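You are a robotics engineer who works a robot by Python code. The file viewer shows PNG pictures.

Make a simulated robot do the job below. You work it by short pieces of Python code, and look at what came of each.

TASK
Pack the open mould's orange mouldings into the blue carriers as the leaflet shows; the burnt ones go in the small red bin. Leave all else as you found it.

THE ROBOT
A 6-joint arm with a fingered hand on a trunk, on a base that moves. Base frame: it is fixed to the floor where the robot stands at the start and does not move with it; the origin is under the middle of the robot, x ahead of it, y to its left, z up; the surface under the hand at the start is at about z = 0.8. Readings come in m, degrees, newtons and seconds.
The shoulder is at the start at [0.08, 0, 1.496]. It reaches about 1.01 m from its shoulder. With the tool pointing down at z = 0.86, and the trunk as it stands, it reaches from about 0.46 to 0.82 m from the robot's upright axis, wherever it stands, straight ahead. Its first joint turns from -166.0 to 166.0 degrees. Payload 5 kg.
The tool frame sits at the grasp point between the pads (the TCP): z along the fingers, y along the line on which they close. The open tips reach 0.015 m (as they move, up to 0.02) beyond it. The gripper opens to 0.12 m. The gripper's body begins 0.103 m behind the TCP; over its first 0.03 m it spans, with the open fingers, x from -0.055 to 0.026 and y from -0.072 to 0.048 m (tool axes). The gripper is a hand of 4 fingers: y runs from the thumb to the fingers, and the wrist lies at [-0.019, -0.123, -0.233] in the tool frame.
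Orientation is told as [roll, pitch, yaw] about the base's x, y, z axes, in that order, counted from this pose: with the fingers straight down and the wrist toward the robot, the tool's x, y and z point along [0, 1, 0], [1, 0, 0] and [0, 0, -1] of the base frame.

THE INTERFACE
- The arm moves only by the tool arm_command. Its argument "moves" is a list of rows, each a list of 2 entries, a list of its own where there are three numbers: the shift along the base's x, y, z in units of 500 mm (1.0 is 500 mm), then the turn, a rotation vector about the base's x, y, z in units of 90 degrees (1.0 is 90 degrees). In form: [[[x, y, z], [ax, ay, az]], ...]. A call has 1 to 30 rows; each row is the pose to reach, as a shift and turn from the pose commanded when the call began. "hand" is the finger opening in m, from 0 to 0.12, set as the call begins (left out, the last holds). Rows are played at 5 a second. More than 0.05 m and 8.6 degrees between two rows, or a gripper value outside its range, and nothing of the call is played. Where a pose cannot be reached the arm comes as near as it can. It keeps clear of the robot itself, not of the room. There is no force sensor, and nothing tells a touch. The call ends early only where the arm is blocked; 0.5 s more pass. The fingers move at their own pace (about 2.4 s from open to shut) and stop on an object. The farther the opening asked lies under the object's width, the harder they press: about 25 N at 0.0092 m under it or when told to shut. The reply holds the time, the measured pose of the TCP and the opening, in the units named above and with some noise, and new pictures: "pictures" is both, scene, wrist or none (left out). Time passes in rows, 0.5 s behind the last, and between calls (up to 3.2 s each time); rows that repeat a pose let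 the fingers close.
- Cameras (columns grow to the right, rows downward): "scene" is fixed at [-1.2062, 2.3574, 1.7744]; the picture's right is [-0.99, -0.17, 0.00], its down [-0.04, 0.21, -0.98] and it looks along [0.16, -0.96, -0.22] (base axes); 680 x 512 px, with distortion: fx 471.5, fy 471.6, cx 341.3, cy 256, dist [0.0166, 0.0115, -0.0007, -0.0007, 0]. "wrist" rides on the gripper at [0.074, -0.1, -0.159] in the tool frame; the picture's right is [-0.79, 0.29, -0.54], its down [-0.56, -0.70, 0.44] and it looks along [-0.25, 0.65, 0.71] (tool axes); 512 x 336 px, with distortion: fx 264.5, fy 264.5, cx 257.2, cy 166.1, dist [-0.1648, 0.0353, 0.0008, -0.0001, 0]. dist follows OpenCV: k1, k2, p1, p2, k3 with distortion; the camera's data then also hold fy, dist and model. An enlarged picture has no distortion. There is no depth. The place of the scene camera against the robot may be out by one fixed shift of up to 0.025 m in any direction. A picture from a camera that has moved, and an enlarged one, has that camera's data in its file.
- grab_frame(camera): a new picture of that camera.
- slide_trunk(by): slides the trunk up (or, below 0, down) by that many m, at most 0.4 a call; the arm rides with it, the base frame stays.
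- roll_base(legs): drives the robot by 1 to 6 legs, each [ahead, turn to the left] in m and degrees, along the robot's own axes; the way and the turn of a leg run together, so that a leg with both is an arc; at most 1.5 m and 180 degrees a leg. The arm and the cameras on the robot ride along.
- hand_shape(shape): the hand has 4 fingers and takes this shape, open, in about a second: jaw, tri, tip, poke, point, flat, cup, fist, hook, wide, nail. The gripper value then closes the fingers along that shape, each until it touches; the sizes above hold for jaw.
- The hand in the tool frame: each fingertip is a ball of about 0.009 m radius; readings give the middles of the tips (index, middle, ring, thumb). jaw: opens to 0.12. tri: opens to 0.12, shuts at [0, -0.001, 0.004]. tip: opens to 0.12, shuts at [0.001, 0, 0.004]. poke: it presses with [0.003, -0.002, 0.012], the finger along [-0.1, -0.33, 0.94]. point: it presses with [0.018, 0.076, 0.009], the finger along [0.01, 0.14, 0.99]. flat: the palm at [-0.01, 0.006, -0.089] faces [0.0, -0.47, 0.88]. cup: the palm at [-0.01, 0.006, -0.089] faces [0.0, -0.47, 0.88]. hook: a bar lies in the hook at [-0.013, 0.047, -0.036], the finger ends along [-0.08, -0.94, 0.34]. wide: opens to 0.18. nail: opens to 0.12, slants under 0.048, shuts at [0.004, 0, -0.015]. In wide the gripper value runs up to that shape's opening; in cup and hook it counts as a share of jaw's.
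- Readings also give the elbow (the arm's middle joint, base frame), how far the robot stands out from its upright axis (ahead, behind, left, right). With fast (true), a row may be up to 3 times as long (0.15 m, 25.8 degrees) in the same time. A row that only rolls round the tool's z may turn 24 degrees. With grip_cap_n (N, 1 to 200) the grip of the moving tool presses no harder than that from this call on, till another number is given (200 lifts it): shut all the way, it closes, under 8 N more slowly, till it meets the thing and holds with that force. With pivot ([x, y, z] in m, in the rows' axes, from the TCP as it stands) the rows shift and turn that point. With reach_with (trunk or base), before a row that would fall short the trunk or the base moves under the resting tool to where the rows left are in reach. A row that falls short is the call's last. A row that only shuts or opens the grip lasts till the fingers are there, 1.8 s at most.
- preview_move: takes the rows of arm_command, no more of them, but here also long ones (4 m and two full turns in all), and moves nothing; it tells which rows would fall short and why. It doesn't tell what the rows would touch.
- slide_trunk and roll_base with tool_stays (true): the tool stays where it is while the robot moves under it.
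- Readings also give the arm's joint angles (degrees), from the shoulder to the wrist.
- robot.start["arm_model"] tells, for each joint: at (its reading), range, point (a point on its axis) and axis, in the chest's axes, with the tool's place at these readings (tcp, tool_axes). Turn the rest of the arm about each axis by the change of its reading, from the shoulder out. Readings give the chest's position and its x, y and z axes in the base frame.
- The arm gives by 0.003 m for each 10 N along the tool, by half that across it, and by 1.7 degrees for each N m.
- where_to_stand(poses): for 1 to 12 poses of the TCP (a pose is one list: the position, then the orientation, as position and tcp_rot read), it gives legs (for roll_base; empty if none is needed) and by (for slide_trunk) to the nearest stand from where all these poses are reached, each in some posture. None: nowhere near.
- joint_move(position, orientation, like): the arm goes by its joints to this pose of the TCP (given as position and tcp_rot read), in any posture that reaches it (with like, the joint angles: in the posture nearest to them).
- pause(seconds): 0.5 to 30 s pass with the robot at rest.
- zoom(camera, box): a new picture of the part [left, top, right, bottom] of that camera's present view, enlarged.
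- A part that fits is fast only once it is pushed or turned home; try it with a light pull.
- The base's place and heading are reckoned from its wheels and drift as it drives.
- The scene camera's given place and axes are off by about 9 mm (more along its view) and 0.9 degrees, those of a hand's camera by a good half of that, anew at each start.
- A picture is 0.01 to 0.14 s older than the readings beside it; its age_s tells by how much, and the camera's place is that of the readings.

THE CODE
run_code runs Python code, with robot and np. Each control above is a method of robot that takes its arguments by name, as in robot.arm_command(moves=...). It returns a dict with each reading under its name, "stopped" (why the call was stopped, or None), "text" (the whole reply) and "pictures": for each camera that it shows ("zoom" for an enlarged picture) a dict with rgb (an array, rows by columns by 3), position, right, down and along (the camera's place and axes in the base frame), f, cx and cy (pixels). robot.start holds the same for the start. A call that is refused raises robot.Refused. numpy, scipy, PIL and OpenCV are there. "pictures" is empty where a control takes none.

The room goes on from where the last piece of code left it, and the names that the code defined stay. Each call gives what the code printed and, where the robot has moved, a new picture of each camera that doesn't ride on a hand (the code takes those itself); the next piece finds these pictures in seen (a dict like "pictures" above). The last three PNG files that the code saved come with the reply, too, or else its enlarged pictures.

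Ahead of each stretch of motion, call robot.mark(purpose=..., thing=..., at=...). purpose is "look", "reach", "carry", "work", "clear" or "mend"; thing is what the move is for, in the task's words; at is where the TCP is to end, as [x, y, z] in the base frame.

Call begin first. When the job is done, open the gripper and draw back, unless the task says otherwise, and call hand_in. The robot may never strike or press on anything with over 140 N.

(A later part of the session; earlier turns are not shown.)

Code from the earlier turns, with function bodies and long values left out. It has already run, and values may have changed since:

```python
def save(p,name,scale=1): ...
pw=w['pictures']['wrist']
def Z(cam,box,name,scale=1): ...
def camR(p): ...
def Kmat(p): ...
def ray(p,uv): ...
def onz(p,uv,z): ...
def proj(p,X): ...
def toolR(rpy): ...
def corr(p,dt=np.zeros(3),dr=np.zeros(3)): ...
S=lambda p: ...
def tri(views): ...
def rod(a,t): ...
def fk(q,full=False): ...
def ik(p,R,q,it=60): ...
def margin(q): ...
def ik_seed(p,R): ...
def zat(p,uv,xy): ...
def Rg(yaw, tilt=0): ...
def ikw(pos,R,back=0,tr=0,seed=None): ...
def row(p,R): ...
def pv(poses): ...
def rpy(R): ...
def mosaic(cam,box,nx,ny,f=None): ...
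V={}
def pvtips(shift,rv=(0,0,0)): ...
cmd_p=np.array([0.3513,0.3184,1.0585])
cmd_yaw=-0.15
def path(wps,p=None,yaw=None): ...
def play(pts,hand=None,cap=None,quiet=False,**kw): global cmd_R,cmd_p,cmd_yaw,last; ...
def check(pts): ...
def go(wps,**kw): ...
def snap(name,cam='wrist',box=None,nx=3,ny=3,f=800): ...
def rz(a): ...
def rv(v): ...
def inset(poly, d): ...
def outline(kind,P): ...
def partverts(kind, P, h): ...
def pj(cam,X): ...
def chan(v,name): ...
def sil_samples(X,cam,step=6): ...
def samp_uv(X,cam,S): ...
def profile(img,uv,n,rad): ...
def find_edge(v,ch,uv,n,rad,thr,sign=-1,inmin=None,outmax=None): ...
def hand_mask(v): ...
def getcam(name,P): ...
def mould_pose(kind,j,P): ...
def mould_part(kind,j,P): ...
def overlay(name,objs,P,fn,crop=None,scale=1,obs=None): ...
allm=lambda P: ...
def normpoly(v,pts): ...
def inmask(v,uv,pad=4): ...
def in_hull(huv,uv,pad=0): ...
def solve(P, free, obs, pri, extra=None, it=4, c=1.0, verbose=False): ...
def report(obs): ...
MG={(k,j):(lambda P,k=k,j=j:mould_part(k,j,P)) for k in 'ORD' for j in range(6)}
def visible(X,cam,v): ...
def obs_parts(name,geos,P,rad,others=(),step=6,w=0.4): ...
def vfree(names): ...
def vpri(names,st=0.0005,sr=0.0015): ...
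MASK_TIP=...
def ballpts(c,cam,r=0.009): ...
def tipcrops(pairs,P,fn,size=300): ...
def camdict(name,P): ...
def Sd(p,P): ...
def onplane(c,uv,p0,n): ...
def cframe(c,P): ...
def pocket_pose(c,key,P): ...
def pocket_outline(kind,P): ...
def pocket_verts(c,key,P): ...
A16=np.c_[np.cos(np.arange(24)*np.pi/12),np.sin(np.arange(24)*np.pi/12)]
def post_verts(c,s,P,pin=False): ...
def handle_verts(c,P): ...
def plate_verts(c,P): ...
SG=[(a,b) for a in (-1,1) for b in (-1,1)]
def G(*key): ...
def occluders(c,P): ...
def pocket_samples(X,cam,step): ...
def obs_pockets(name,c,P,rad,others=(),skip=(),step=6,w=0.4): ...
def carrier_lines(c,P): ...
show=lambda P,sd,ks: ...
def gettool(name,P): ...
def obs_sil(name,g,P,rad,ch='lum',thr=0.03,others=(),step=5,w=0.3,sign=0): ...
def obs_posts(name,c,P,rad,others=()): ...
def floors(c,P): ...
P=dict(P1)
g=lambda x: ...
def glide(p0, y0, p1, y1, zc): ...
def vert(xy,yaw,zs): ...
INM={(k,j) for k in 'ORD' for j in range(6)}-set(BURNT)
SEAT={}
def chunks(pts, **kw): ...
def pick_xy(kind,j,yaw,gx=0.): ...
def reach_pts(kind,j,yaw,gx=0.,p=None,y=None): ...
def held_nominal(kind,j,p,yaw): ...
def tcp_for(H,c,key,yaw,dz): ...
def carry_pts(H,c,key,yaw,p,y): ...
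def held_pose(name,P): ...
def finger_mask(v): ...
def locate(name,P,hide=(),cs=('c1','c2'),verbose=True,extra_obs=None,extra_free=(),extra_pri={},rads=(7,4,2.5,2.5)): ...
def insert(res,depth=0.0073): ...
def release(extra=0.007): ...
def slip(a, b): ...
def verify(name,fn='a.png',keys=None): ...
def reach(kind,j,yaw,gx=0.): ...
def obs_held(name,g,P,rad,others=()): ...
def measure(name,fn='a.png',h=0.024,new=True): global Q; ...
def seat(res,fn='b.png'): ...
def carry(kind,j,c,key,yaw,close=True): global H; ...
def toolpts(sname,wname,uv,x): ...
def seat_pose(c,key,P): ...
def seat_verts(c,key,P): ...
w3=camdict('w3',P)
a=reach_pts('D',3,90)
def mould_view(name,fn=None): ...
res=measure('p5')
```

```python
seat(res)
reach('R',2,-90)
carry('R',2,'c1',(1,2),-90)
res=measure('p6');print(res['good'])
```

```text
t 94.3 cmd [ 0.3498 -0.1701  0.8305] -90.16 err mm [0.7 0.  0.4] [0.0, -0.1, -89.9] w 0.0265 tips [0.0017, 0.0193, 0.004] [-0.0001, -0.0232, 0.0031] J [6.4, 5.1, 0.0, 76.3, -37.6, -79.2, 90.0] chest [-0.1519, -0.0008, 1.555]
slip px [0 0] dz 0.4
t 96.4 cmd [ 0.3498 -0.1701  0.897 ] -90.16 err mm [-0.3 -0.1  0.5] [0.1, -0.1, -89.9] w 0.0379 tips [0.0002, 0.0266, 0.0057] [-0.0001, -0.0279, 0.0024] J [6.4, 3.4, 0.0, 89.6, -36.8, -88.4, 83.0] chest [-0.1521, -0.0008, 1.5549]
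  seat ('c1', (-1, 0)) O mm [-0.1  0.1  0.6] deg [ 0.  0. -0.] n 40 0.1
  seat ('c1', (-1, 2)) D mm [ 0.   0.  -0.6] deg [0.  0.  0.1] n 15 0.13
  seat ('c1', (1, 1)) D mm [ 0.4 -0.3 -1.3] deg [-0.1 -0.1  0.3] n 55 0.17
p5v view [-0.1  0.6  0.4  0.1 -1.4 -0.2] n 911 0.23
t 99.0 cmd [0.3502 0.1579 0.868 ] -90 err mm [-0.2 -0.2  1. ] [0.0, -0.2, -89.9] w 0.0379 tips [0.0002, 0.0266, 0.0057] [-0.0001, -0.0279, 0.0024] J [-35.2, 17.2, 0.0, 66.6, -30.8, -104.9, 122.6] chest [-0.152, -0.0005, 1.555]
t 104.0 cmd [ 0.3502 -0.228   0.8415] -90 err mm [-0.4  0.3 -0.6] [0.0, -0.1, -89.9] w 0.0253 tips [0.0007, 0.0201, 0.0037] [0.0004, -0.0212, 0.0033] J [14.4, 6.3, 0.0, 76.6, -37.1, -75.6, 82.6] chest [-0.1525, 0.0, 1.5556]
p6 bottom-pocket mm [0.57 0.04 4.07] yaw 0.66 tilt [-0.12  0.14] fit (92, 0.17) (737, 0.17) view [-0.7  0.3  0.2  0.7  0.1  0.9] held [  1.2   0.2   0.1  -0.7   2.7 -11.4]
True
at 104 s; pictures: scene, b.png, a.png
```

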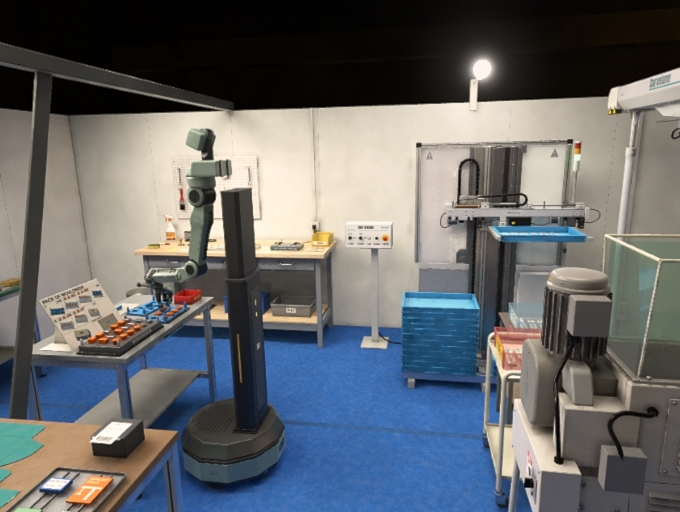

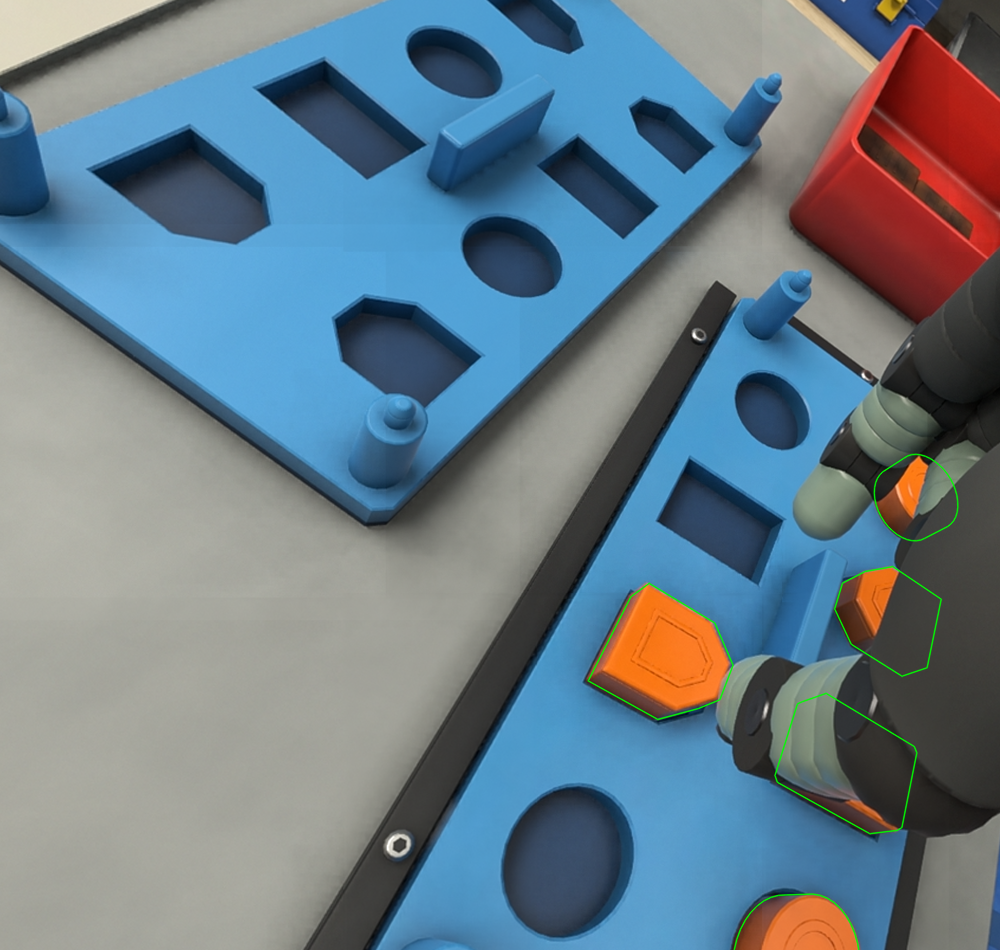

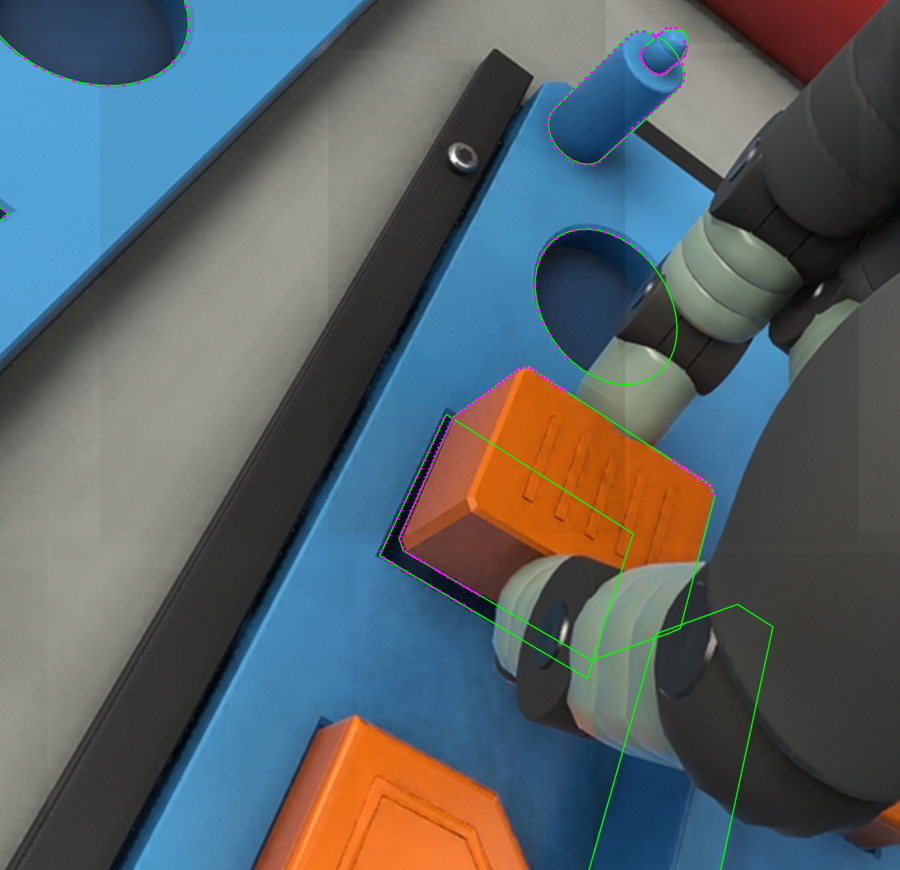

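```python
seat(res)
reach('O',2,-60)
carry('O',2,'c1',(1,0),-60)
res=measure('p7');print(res['good'])
```

```text
t 105.1 cmd [ 0.3497 -0.228   0.8298] -90.66 err mm [0.  0.4 0.2] [0.0, -0.1, -90.5] w 0.0253 tips [0.0007, 0.0201, 0.0037] [0.0014, -0.0216, 0.0029] J [14.3, 6.9, 0.0, 73.8, -37.5, -74.2, 84.5] chest [-0.1521, -0.0001, 1.5556]
slip px [-1 -1] dz 0.2
t 107.2 cmd [ 0.3497 -0.228   0.897 ] -90.66 err mm [-1.1 -2.   0. ] [0.1, -0.1, -90.5] w 0.0357 tips [0.0012, 0.0275, 0.0047] [-0.0001, -0.0272, 0.0024] J [14.5, 5.0, 0.0, 87.8, -36.1, -83.7, 77.1] chest [-0.1525, -0.0001, 1.5555]
  seat ('c1', (-1, 1)) R mm [-0.   0.  -0.5] deg [ 0.  -0.1 -0.9] n 67 0.17
  seat ('c1', (-1, 3)) O mm [-0.1  0.1 -0.9] deg [0. 0. 0.] n 8 0.22
  seat ('c1', (1, 1)) D mm [ 0.4  0.  -1.2] deg [-0.  -0.1 -0.2] n 90 0.36
  seat ('c1', (1, 2)) R mm [ 0.3 -0.2 -0.1] deg [-0.  -0.2 -0.8] n 48 0.2
p6v view [-1.3 -0.2  0.5 -0.7 -0.6  0.8] n 730 0.23
t 110.2 cmd [0.2824 0.1576 0.868 ] -60 err mm [ 0.7  0.8 -1.1] [0.1, 0.2, -59.9] w 0.0441 tips [-0.0001, 0.0318, 0.0056] [0.0004, -0.0331, 0.0029] J [-42.8, -0.4, 0.0, 89.1, -36.2, -96.5, 101.0] chest [-0.1523, 0.0, 1.5556]
t 114.6 cmd [ 0.3506 -0.1124  0.8415] -60 err mm [-0.  -0.4  0.2] [0.1, 0.2, -59.9] w 0.0307 tips [0.0014, 0.0248, 0.0049] [0.0001, -0.0243, 0.0037] J [2.5, -4.0, 0.0, 88.4, -33.5, -66.3, 66.2] chest [-0.1523, 0.0, 1.5556]
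p7 bottom-pocket mm [ 1.17 -0.12  3.58] yaw 0.0 tilt [-0.16 -0.22] fit (72, 0.2) (515, 0.29) view [ 0.   0.1 -0.4 -0.5  1.2 -0.2] held [ 0.8  0.8  0.  -0.2  2.9  0.5]
True
at 115 s; pictures: scene, b.png, a.png
```

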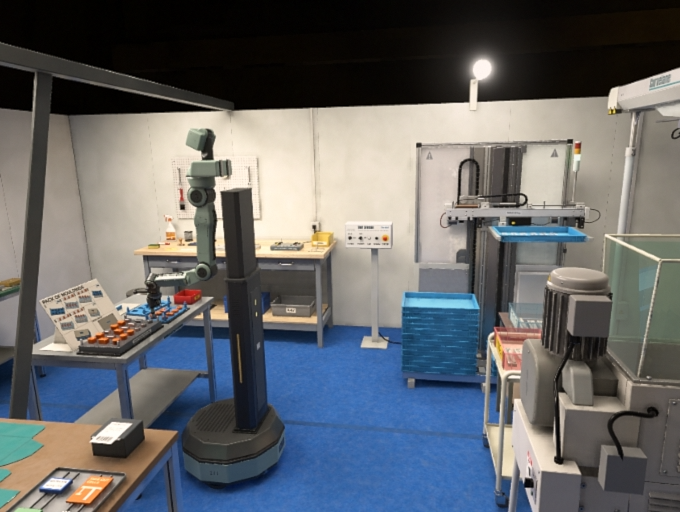

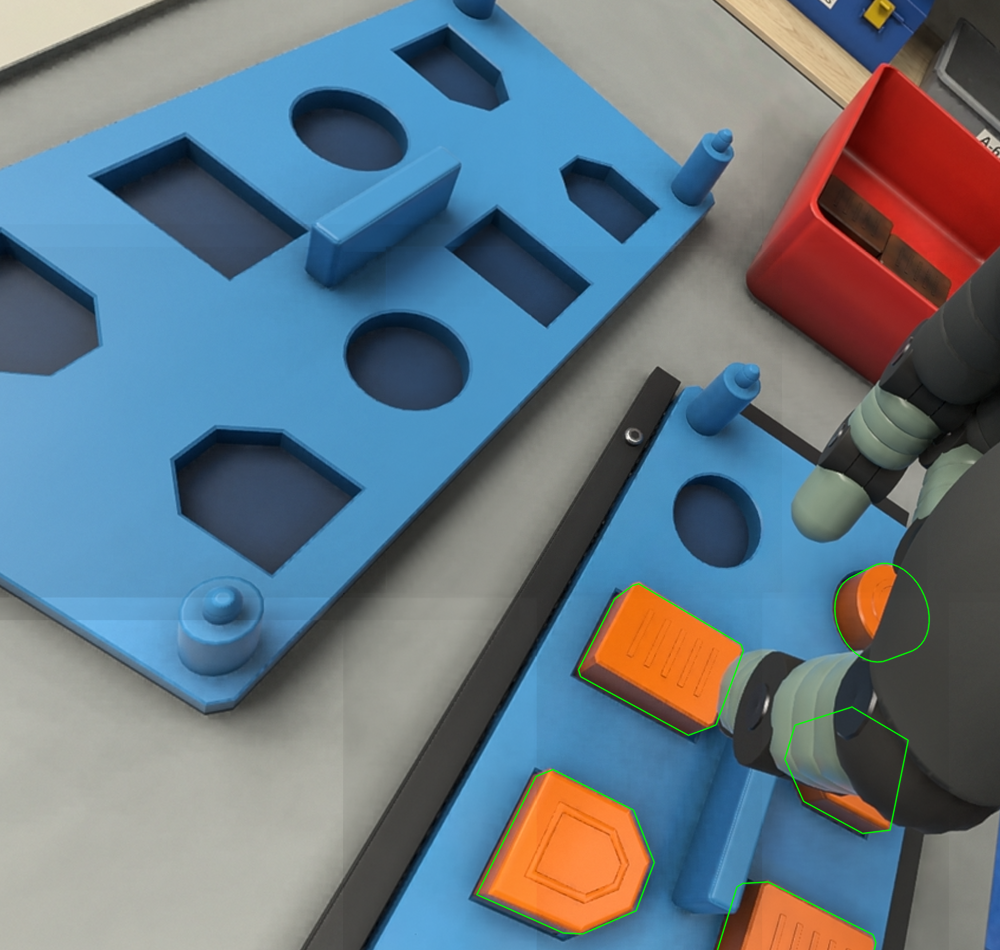

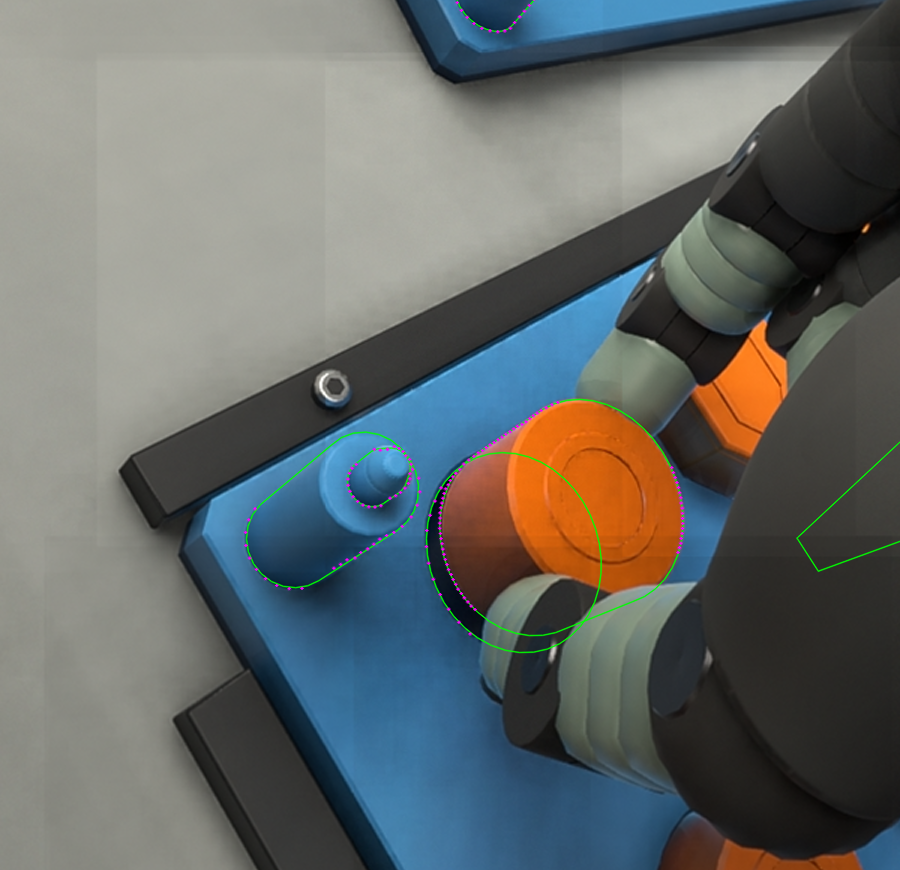

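```python
seat(res)
reach('O',3,-65)
carry('O',3,'c1',(1,3),-105)
res=measure('p8');print(res['good'])
save(V['p7v'],'c.png',0.8)
```

```text
t 115.9 cmd [ 0.3495 -0.1123  0.8303] -60.0 err mm [ 1.6 -0.8  0.6] [0.1, 0.2, -59.9] w 0.0307 tips [0.0014, 0.0248, 0.0049] [0.0001, -0.0243, 0.0037] J [2.4, -3.8, 0.0, 86.5, -33.9, -64.9, 67.3] chest [-0.1521, -0.0001, 1.5556]
slip px [0 0] dz 0.6
t 118.0 cmd [ 0.3495 -0.1123  0.897 ] -60.0 err mm [ 0.  -1.2  0.2] [0.2, 0.2, -59.9] w 0.0419 tips [0.0004, 0.0304, 0.005] [-0.0002, -0.0296, 0.0033] J [2.5, -5.3, 0.0, 99.3, -31.6, -74.4, 60.8] chest [-0.1524, -0.0001, 1.5555]
  seat ('c1', (-1, 0)) O mm [-0.3  0.2 -0.1] deg [ 0.1  0.  -0. ] n 47 0.16
  seat ('c1', (1, 1)) D mm [ 0.8  0.1 -0.7] deg [ 0.  -0.  -0.3] n 59 0.2
  seat ('c1', (1, 0)) O mm [-0.1  0.2 -0.9] deg [ 0. -0.  0.] n 51 0.28
p7v view [-0.4  0.1  1.  -1.5 -0.9 -0.2] n 475 0.27
t 120.9 cmd [0.2824 0.2176 0.868 ] -65 err mm [ 0.7 -0.6  1.6] [0.1, 0.0, -65.0] w 0.0446 tips [-0.0006, 0.0322, 0.0054] [-0.0002, -0.0327, 0.0043] J [-48.6, 7.5, 0.0, 79.7, -34.3, -101.6, 110.6] chest [-0.152, 0.0, 1.5556]
t 126.4 cmd [ 0.3501 -0.2858  0.8415] -105 err mm [-1.1 -0.1  0.3] [-0.1, 0.1, -104.9] w 0.0307 tips [0.0009, 0.0228, 0.0037] [0.0021, -0.0241, 0.0035] J [20.3, 13.8, 0.0, 66.7, -37.6, -79.3, 91.2] chest [-0.1523, -0.0001, 1.5556]
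p8 bottom-pocket mm [ 0.72 -1.33  4.56] yaw 0.0 tilt [-0.37  0.17] fit (73, 0.12) (627, 0.2) view [-0.4 -0.2  0.5 -0.5  0.   0.5] held [ 1.2  0.8 -0.1 -1.2  9.9 -1.2]
True
at 126 s; pictures: scene, b.png, a.png, c.png
```

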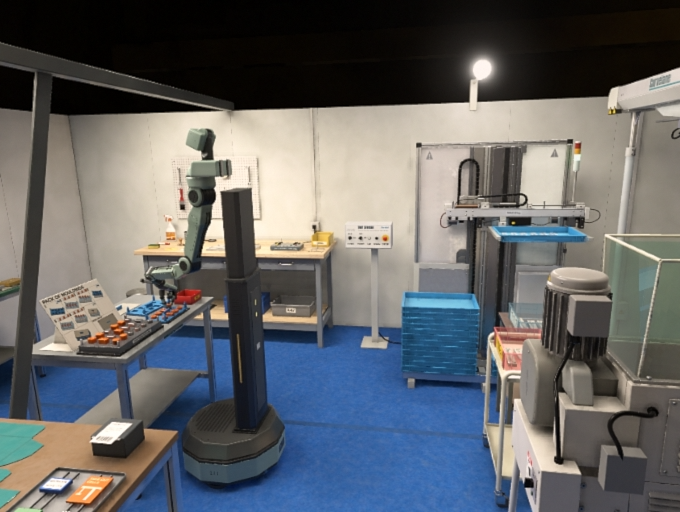

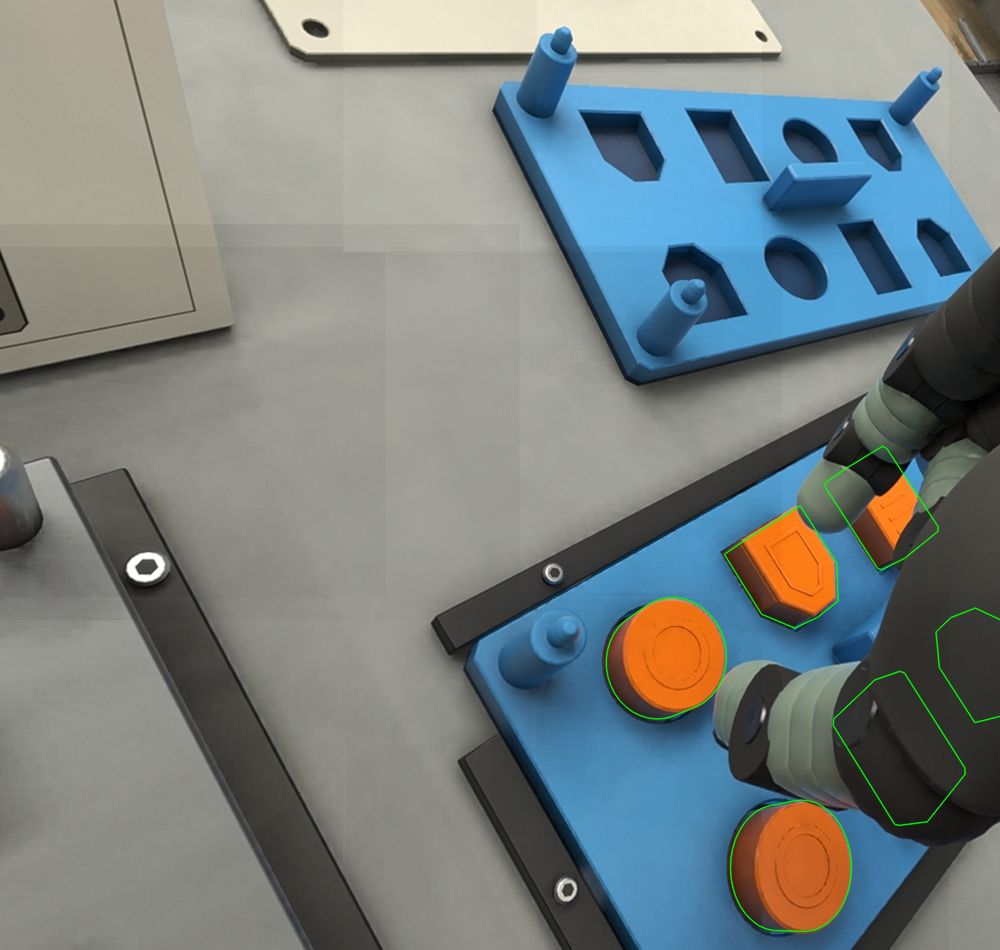

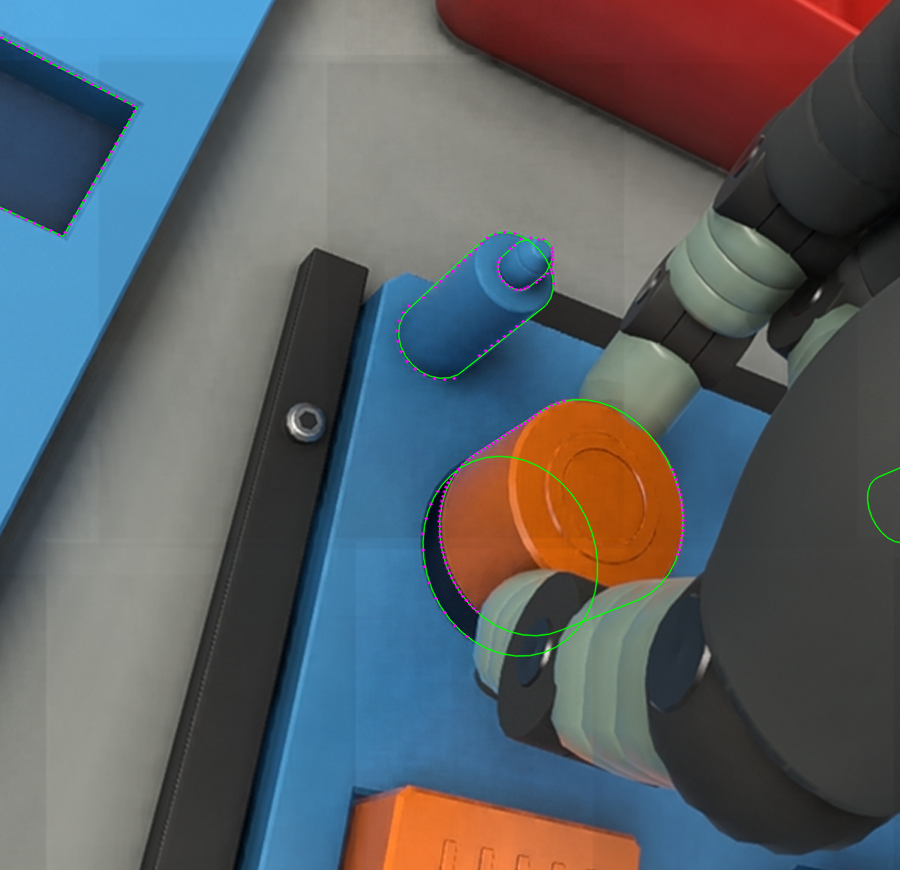

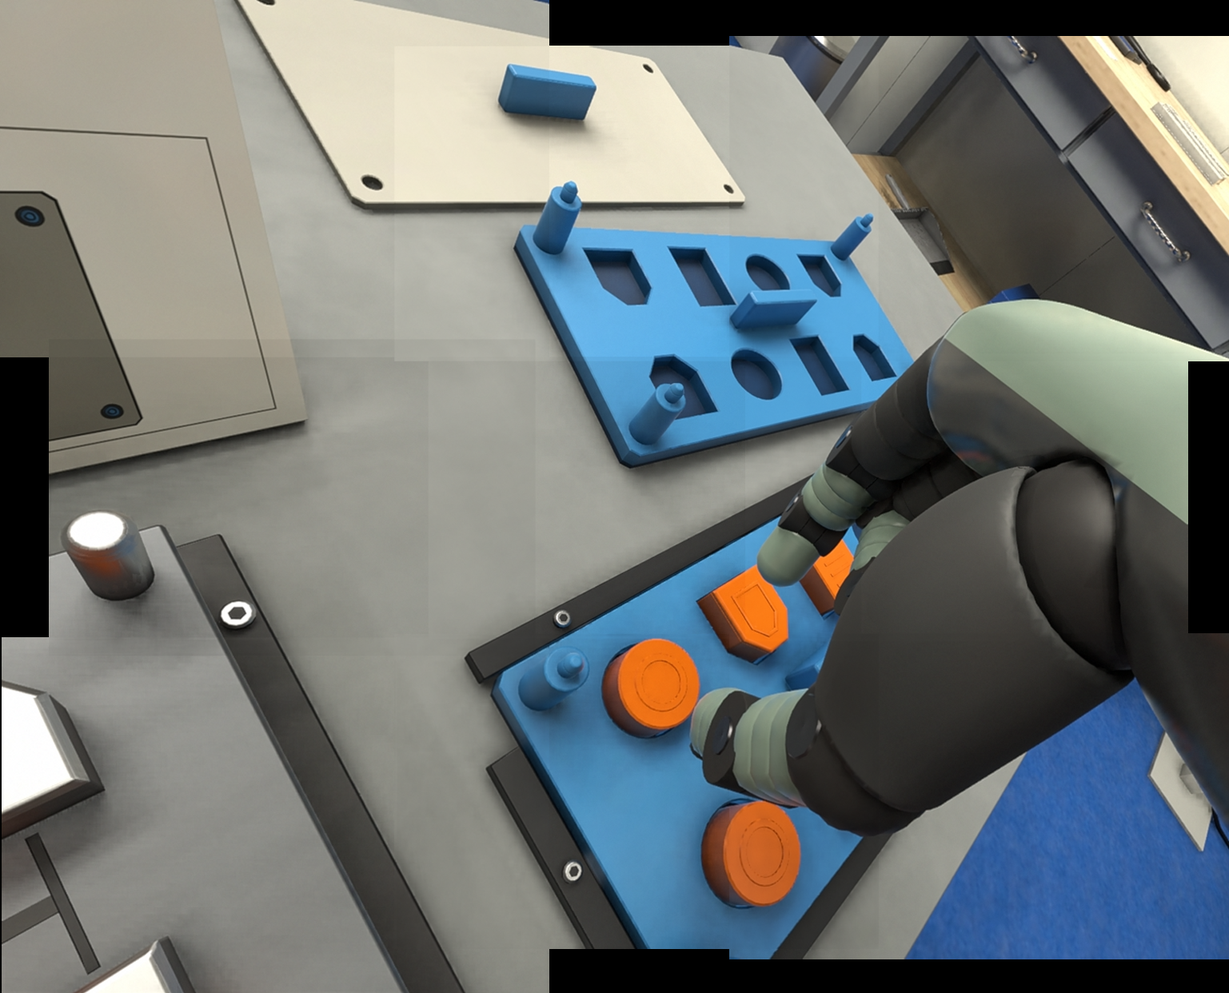

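```python
seat(res)
snap('sv8','scene',[140,295,190,333],1,1,6000)
overlay('sv8',[(seat_verts(*ck,P),True) for ck in SEAT],P,'a.png',scale=2)
```

```text
t 127.7 cmd [ 0.3494 -0.2845  0.8293] -105.0 err mm [0.8 0.7 2.3] [-0.1, 0.1, -104.9] w 0.0306 tips [0.0009, 0.0228, 0.0037] [0.001, -0.0238, 0.0024] J [20.1, 14.3, 0.0, 63.9, -37.9, -77.6, 92.8] chest [-0.1521, -0.0003, 1.5556]
slip px [2 1] dz 2.3
Traceback (most recent call last):
  File "code51", line 2, in <module>
    seat(res)
    ~~~~^^^^^
  File "code40", line 7, in seat
    overlay(n+'b',[],P,fn,crop=(300,300,1100,1000)); raise RuntimeError('not in')
                                                     ^^^^^^^^^^^^^^^^^^^^^^^^^^^^
RuntimeError: not in
at 128 s; pictures: scene, b.png
```

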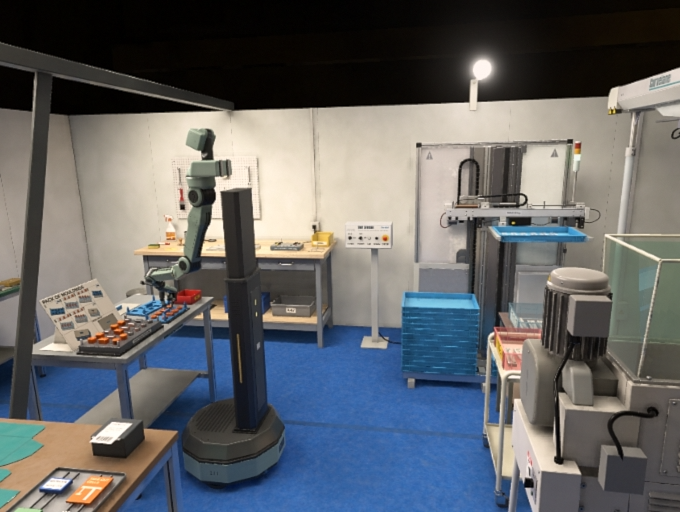

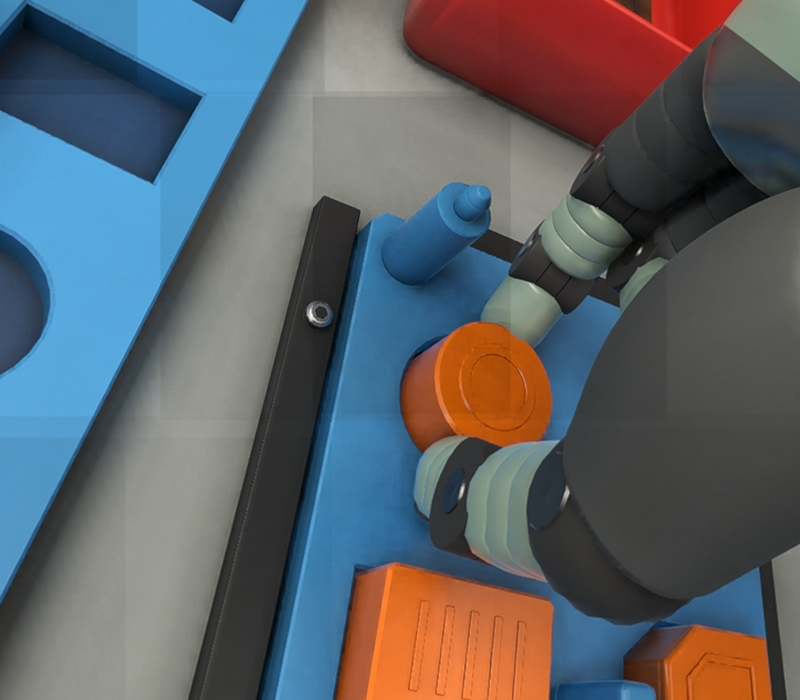

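```python
r2=measure('p8b',h=0.0195,new=False)
snap('sv8','scene',[140,295,190,333],1,1,6000)
overlay('sv8',[(seat_verts(*ck,P),True) for ck in list(SEAT)+[('c1',(1,3))]],P,'b.png',scale=2)
```

```text
p8b bottom-pocket mm [-0.05 -0.29 -7.81] yaw 0.0 tilt [-0.45  0.14] fit (66, 0.62) (632, 0.2) view [ 0.7  0.3  0.6 -0.1  0.4  2.2] held [ 0.3  1.9  0.2 -0.3 10.5 -0.9]
at 128 s; pictures: a.png, b.png
```

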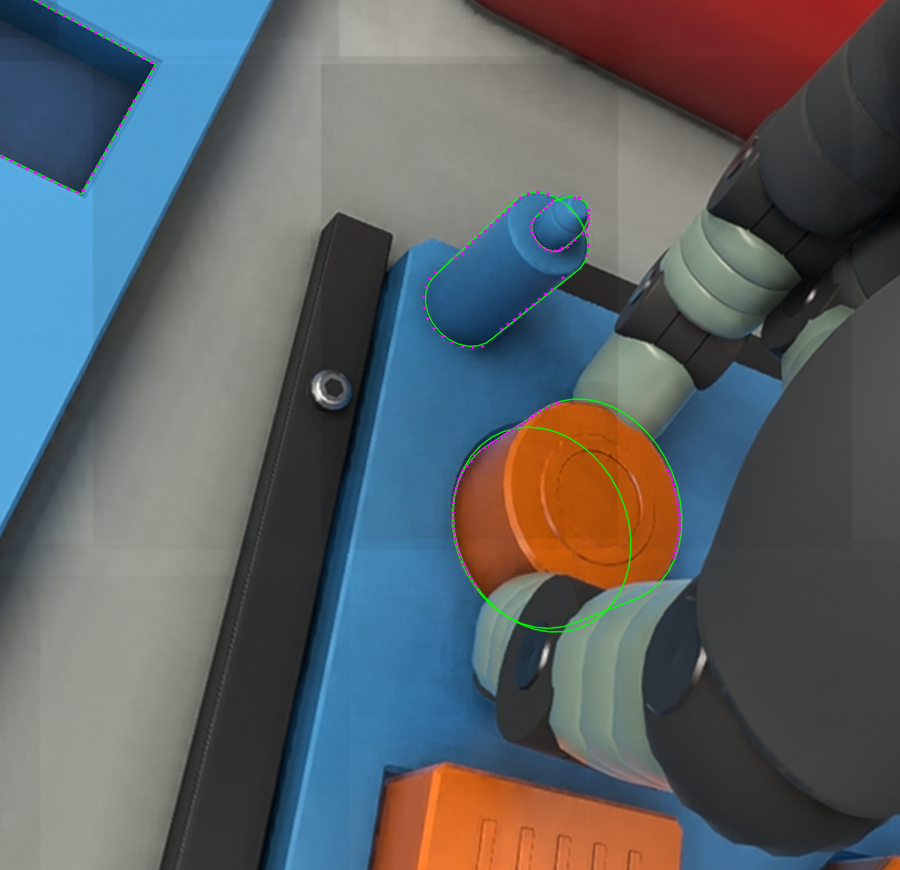

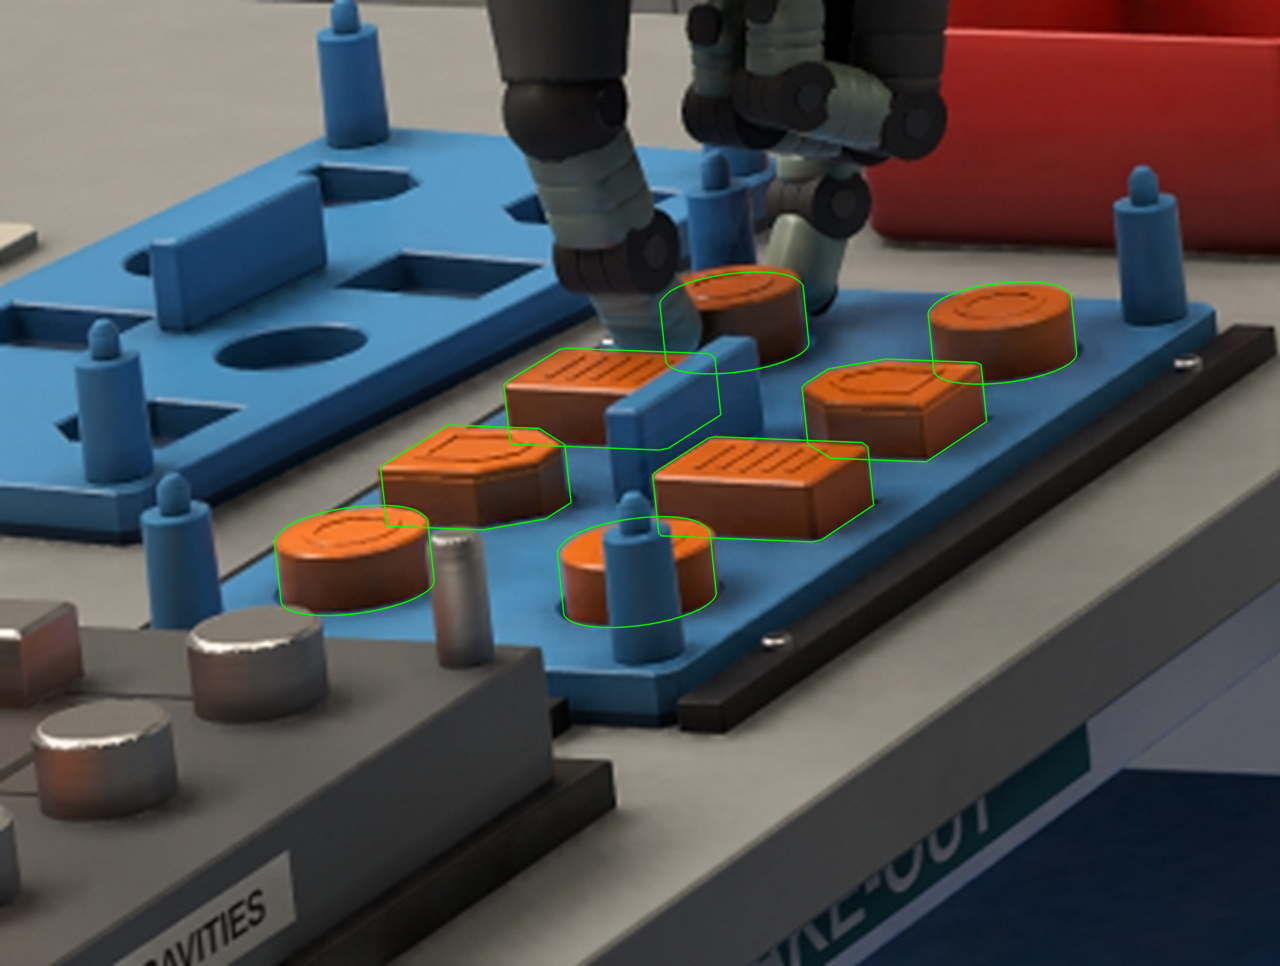

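```python
release()
o=verify('p8v','b.png')
VQ={}
for n in ['v1','p2v','p3v','p4v','p5v','p6v','p7v','p8v']:
    keep=dict(SEAT); Qn,_,_=locate(n,P)
    VQ.update({k:Qn[k] for k in vfree([n])})
P.update(VQ)
cd=lambda n:camdict(n,P)
off=np.array([150,200])
print('back rail corners',tri([(cd('v1'),off+[132,712]),(cd('p7v'),off+[432,620])]),tri([(cd('v1'),off+[537,80]),(cd('p4v'),off+[546,331])]))
zr=0.8125
print(onz(cd('v1'),off+np.array([[132,712],[184,721],[537,80],[559,93],[278,805],[303,758],[631,842],[620,880]]),zr))
print(onz(cd('w8'),[[867,1098],[896,1108],[1014,510],[883,405]],zr), onz(cd('w9'),[[553,977],[529,1016],[820,1107],[808,1144]],zr))
overlay('p4v',[(plate_verts('c2',P),True)],P,'a.png',crop=(500,330,900,520),scale=3)
overlay('p7v',[(plate_verts('c2',P),True)],P,'c.png',crop=(620,260,1000,600),scale=3)
```

```text
t 129.8 cmd [ 0.3494 -0.2845  0.897 ] -105.0 err mm [-0.3  0.9  0.2] [0.0, 0.2, -104.9] w 0.0416 tips [0.0005, 0.0293, 0.005] [0.0011, -0.0288, 0.0032] J [20.1, 11.8, 0.0, 78.9, -36.8, -87.4, 85.3] chest [-0.1525, 0.0, 1.5555]
  seat ('c1', (-1, 2)) D mm [ 0.   0.1 -0.4] deg [ 0.1 -0.   0.4] n 69 0.25
  seat ('c1', (1, 2)) R mm [ 0.2 -0.3  0.1] deg [ 0.1 -0.1 -1.2] n 92 0.18
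  seat ('c1', (1, 3)) O mm [-0.2  0.4 -0.7] deg [ 0.1  0.  -0. ] n 53 0.28
p8v view [-0.9  1.6  0.1  0.  -0.4  0.8] n 709 0.17
back rail corners (array([ 0.3983, -0.0641,  0.8039]), [array([0.1, 0. ]), array([-0., -0.])]) (array([ 0.3972, -0.3346,  0.8094]), [array([-0.1, -0.1]), array([0. , 0.1])])
[[ 0.3972 -0.063   0.8125]
 [ 0.387  -0.0638  0.8125]
 [ 0.3968 -0.3308  0.8125]
 [ 0.3868 -0.331   0.8125]
 [ 0.3603 -0.0518  0.8125]
 [ 0.36   -0.0625  0.8125]
 [ 0.2713 -0.0625  0.8125]
 [ 0.2718 -0.0528  0.8125]]
[[ 0.2455 -0.0634  0.8125]
 [ 0.2345 -0.0646  0.8125]
 [ 0.2718 -0.3404  0.8125]
 [ 0.359  -0.3423  0.8125]] [[ 0.36   -0.3447  0.8125]
 [ 0.3599 -0.3342  0.8125]
 [ 0.2713 -0.3447  0.8125]
 [ 0.2709 -0.3349  0.8125]]
at 130 s; pictures: scene, b.png, a.png, c.png
```

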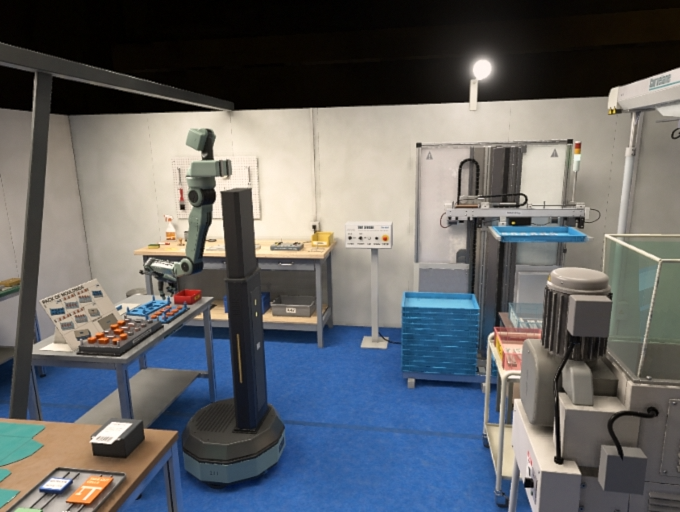

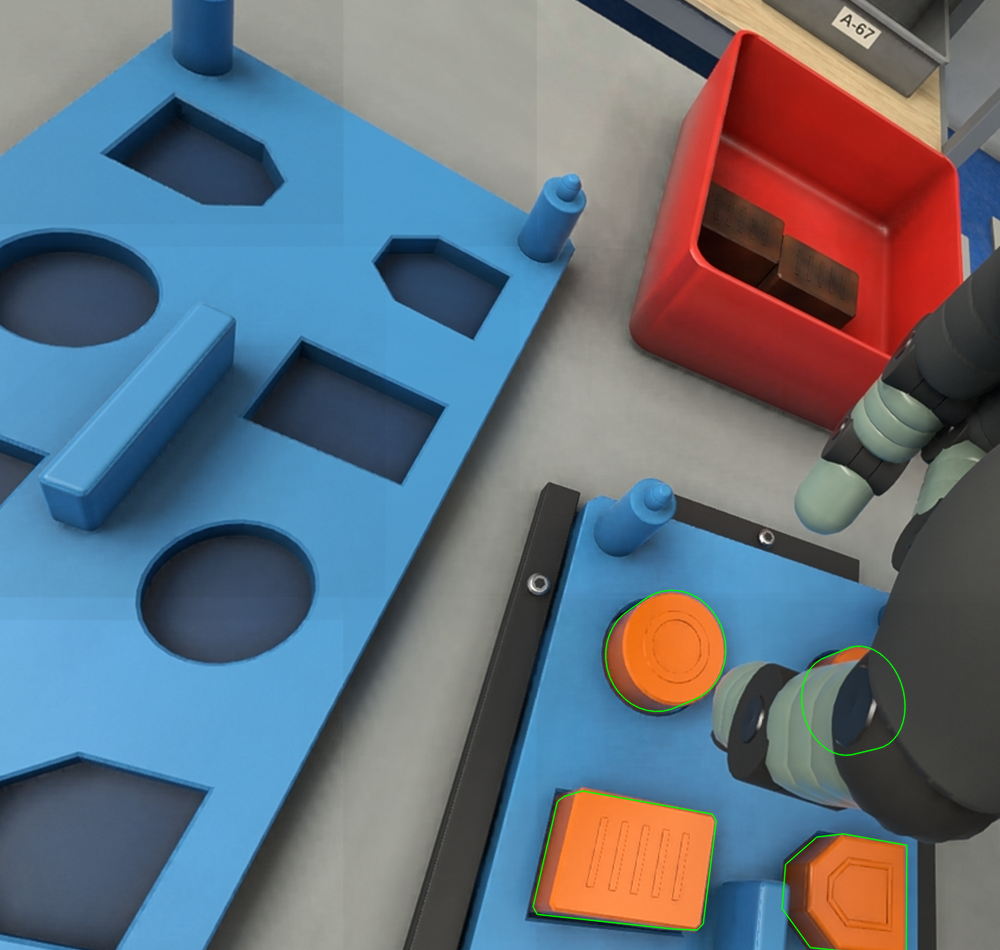

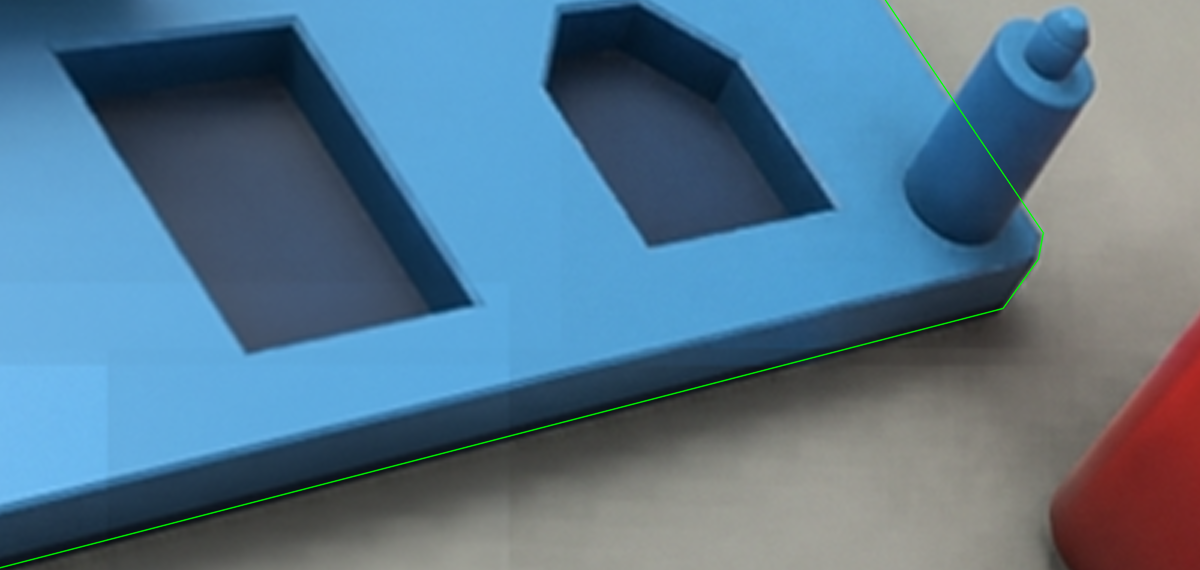

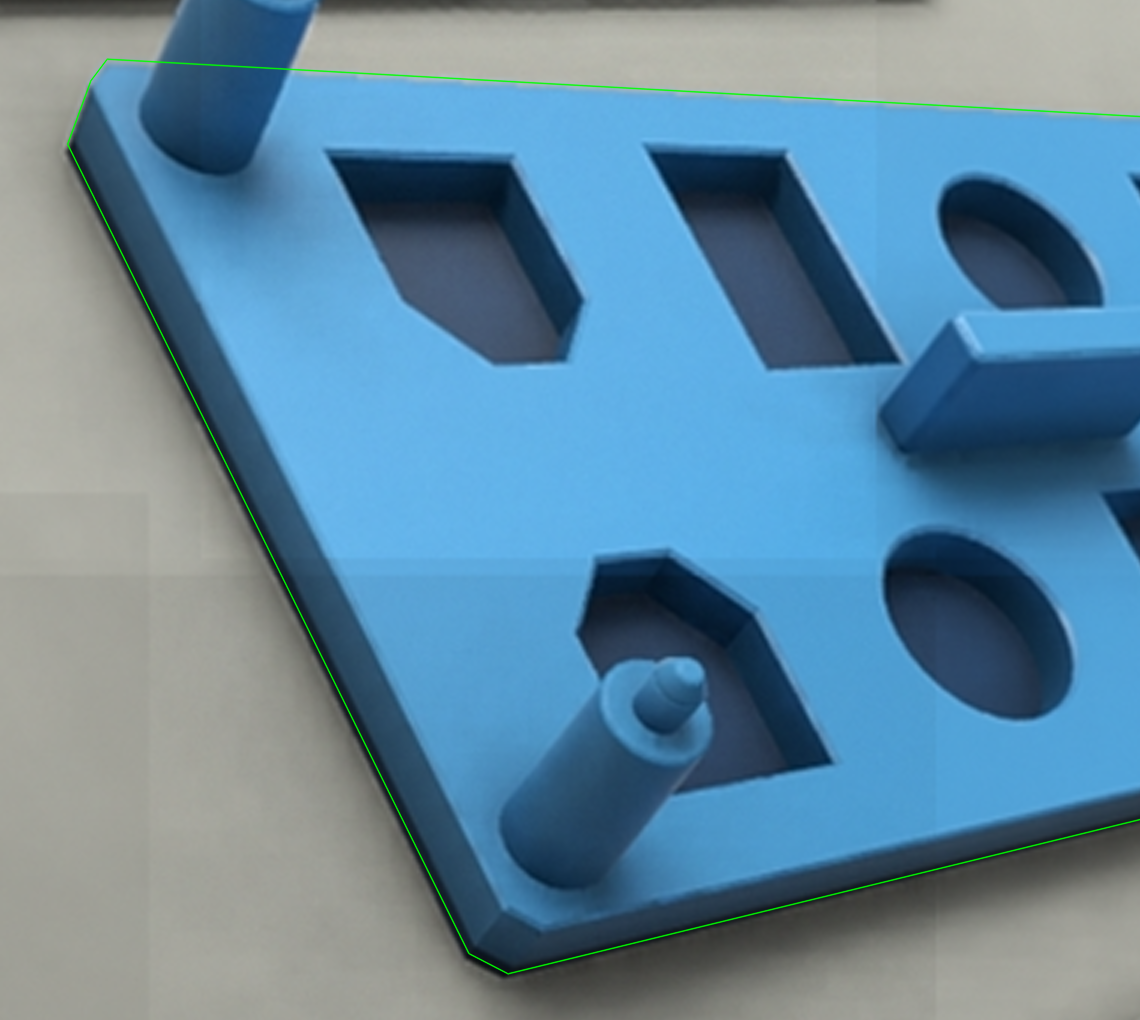

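```python
src7=r'''
def rail_verts(s,P):
    o,R=cframe('c1',P)
    if s[0]: xs=(s[0]*P['rx0'],s[0]*(P['rx0']+P['rw'])); ys=(-P['rl'],P['rl'])
    else: xs=(-P['el'],P['el']); ys=(s[1]*P['ry0'],s[1]*(P['ry0']+P['rw']))
    return np.array([[x,y,z] for x in xs for y in ys for z in (-P['plt'],P['rh'])])@R.T+o
RS=[(-1,0),(1,0),(0,-1),(0,1)]
RG={s:(lambda P,s=s:rail_verts(s,P)) for s in RS}
def obs_rails(name,P,rad,others=()):
    out=[];v=V[name]
    for s in RS:
        for o in obs_sil(name,RG[s],P,rad,thr=0.08,others=[plate_verts('c1',P)]+occluders('c1',P)+list(others),step=6,w=0.3,sign=1): out.append(o)
    return out
def lid_verts(P):
    o,R=cframe('ld',P); l,w,k=P['llx'],P['lly'],P['llc']
    q=np.array([[l,-w+k],[l,w-k],[l-k,w],[-l+k,w],[-l,w-k],[-l,-w+k],[-l+k,-w],[l-k,-w]])
    return np.r_[np.c_[q,np.zeros(8)],np.c_[q,np.full(8,-P['llt'])]]@R.T+o
def lid_top(P): return lid_verts(P)[:8]
def lid_hole(s,P):
    o,R=cframe('ld',P); return np.c_[np.array([s[0]*P['postx'],s[1]*P['posty']])+P['lhr']*A16,np.zeros(24)]@R.T+o
def lid_handle(P):
    o,R=cframe('ld',P); return np.array([[a*P['lhx'],b*P['lhy'],z] for a in (-1,1) for b in (-1,1) for z in (0,P['lhz'])])@R.T+o
LH={s:(lambda P,s=s:lid_hole(s,P)) for s in SG}
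'''
exec(src7)
P.update(plt=0.013,rx0=0.0715,rw=0.010,rl=0.135,ry0=0.1365,el=0.0445,rh=-0.0065)
vs=['w8','w9','w11','v1','p2v','p4v','p5v','p7v']
fr=['rx0','rw','rl','ry0','el','rh']
P1=dict(P)
for rad in (6,3,2.5):
    obs=sum([obs_rails(n,P1,rad) for n in vs],[]); P1,sd=solve(P1,fr,obs,{},c=rad/3,it=2)
report(obs);show(P1,sd,fr); P.update({k:P1[k] for k in fr})
hs=onz(cd('p7v'),np.array([[372,182],[728,188],[648,68]])/0.8,0.8075);print(hs,np.linalg.norm(hs[0]-hs[1]),np.linalg.norm(hs[1]-hs[2]))
print(tri([(cd('p7v'),np.array([728,188])/0.8),(cd('w11'),[237,59]),(cd('w8'),[447,21])]))
ctr=(hs[0]+hs[2])/2; dd=hs[0]-hs[1]; print(ctr,np.degrees(np.arctan2(-dd[0],dd[1])))
y2=np.degrees(P['c2t']); h2=np.array([P['c2x'],P['c2y']])
pts=glide(cmd_p,cmd_yaw,[h2[0],h2[1],0.885],y2,0.9)+vert(h2,y2,[0.86,0.84,0.8325,0.86,0.908])+glide([h2[0],h2[1],0.908],y2,[P['c1x'],P['c1y'],0.9],0,0.908)+vert([P['c1x'],P['c1y']],0,[0.875])
print(len(pts),[np.round(ikw(p,Rg(y),0.1515,0.059)[0]).astype(int).tolist() for p,y in pts[11:17:2]])
check(pts[:30])
overlay('p7v',[(rail_verts(s,P),True) for s in RS],P,'a.png',crop=(500,550,1250,1240),scale=1.3)
```

```text
w8 n 275 med 0.36 mean -0.11 in1.5 0.9
   w9 n 107 med 0.13 mean 0.07 in1.5 1.0
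   w11 n 290 med 0.2 mean 0.11 in1.5 0.91
   v1 n 371 med 0.29 mean -0.03 in1.5 0.98
   p2v n 331 med 0.22 mean -0.03 in1.5 0.97
   p4v n 218 med 0.18 mean 0.14 in1.5 1.0
   p5v n 216 med 0.13 mean 0.11 in1.5 0.95
   p7v n 171 med 0.26 mean -0.37 in1.5 0.99
{'rx0': (71.52, 0.08), 'rw': (11.41, 0.08), 'rl': (135.41, 0.09), 'ry0': (135.53, 0.07), 'el': (45.0, 0.11), 'rh': (-6.35, 0.12)}
[[ 0.6178 -0.1295  0.8075]
 [ 0.615  -0.3729  0.8075]
 [ 0.7308 -0.3753  0.8075]] 0.24343545030731695 0.11583209964972815
(array([ 0.6151, -0.374 ,  0.8069]), [array([0.5, 0.6]), array([-0.3, -0.5]), array([-0.9, -0.2])])
[ 0.6743 -0.2524  0.8075] -0.6742469622498556
24 [[35, 26, 56, 22, -50, -38], [35, 30, 41, 26, -41, -44], [35, 28, 48, 24, -45, -41]]
at 130 s; pictures: scene, a.png
```

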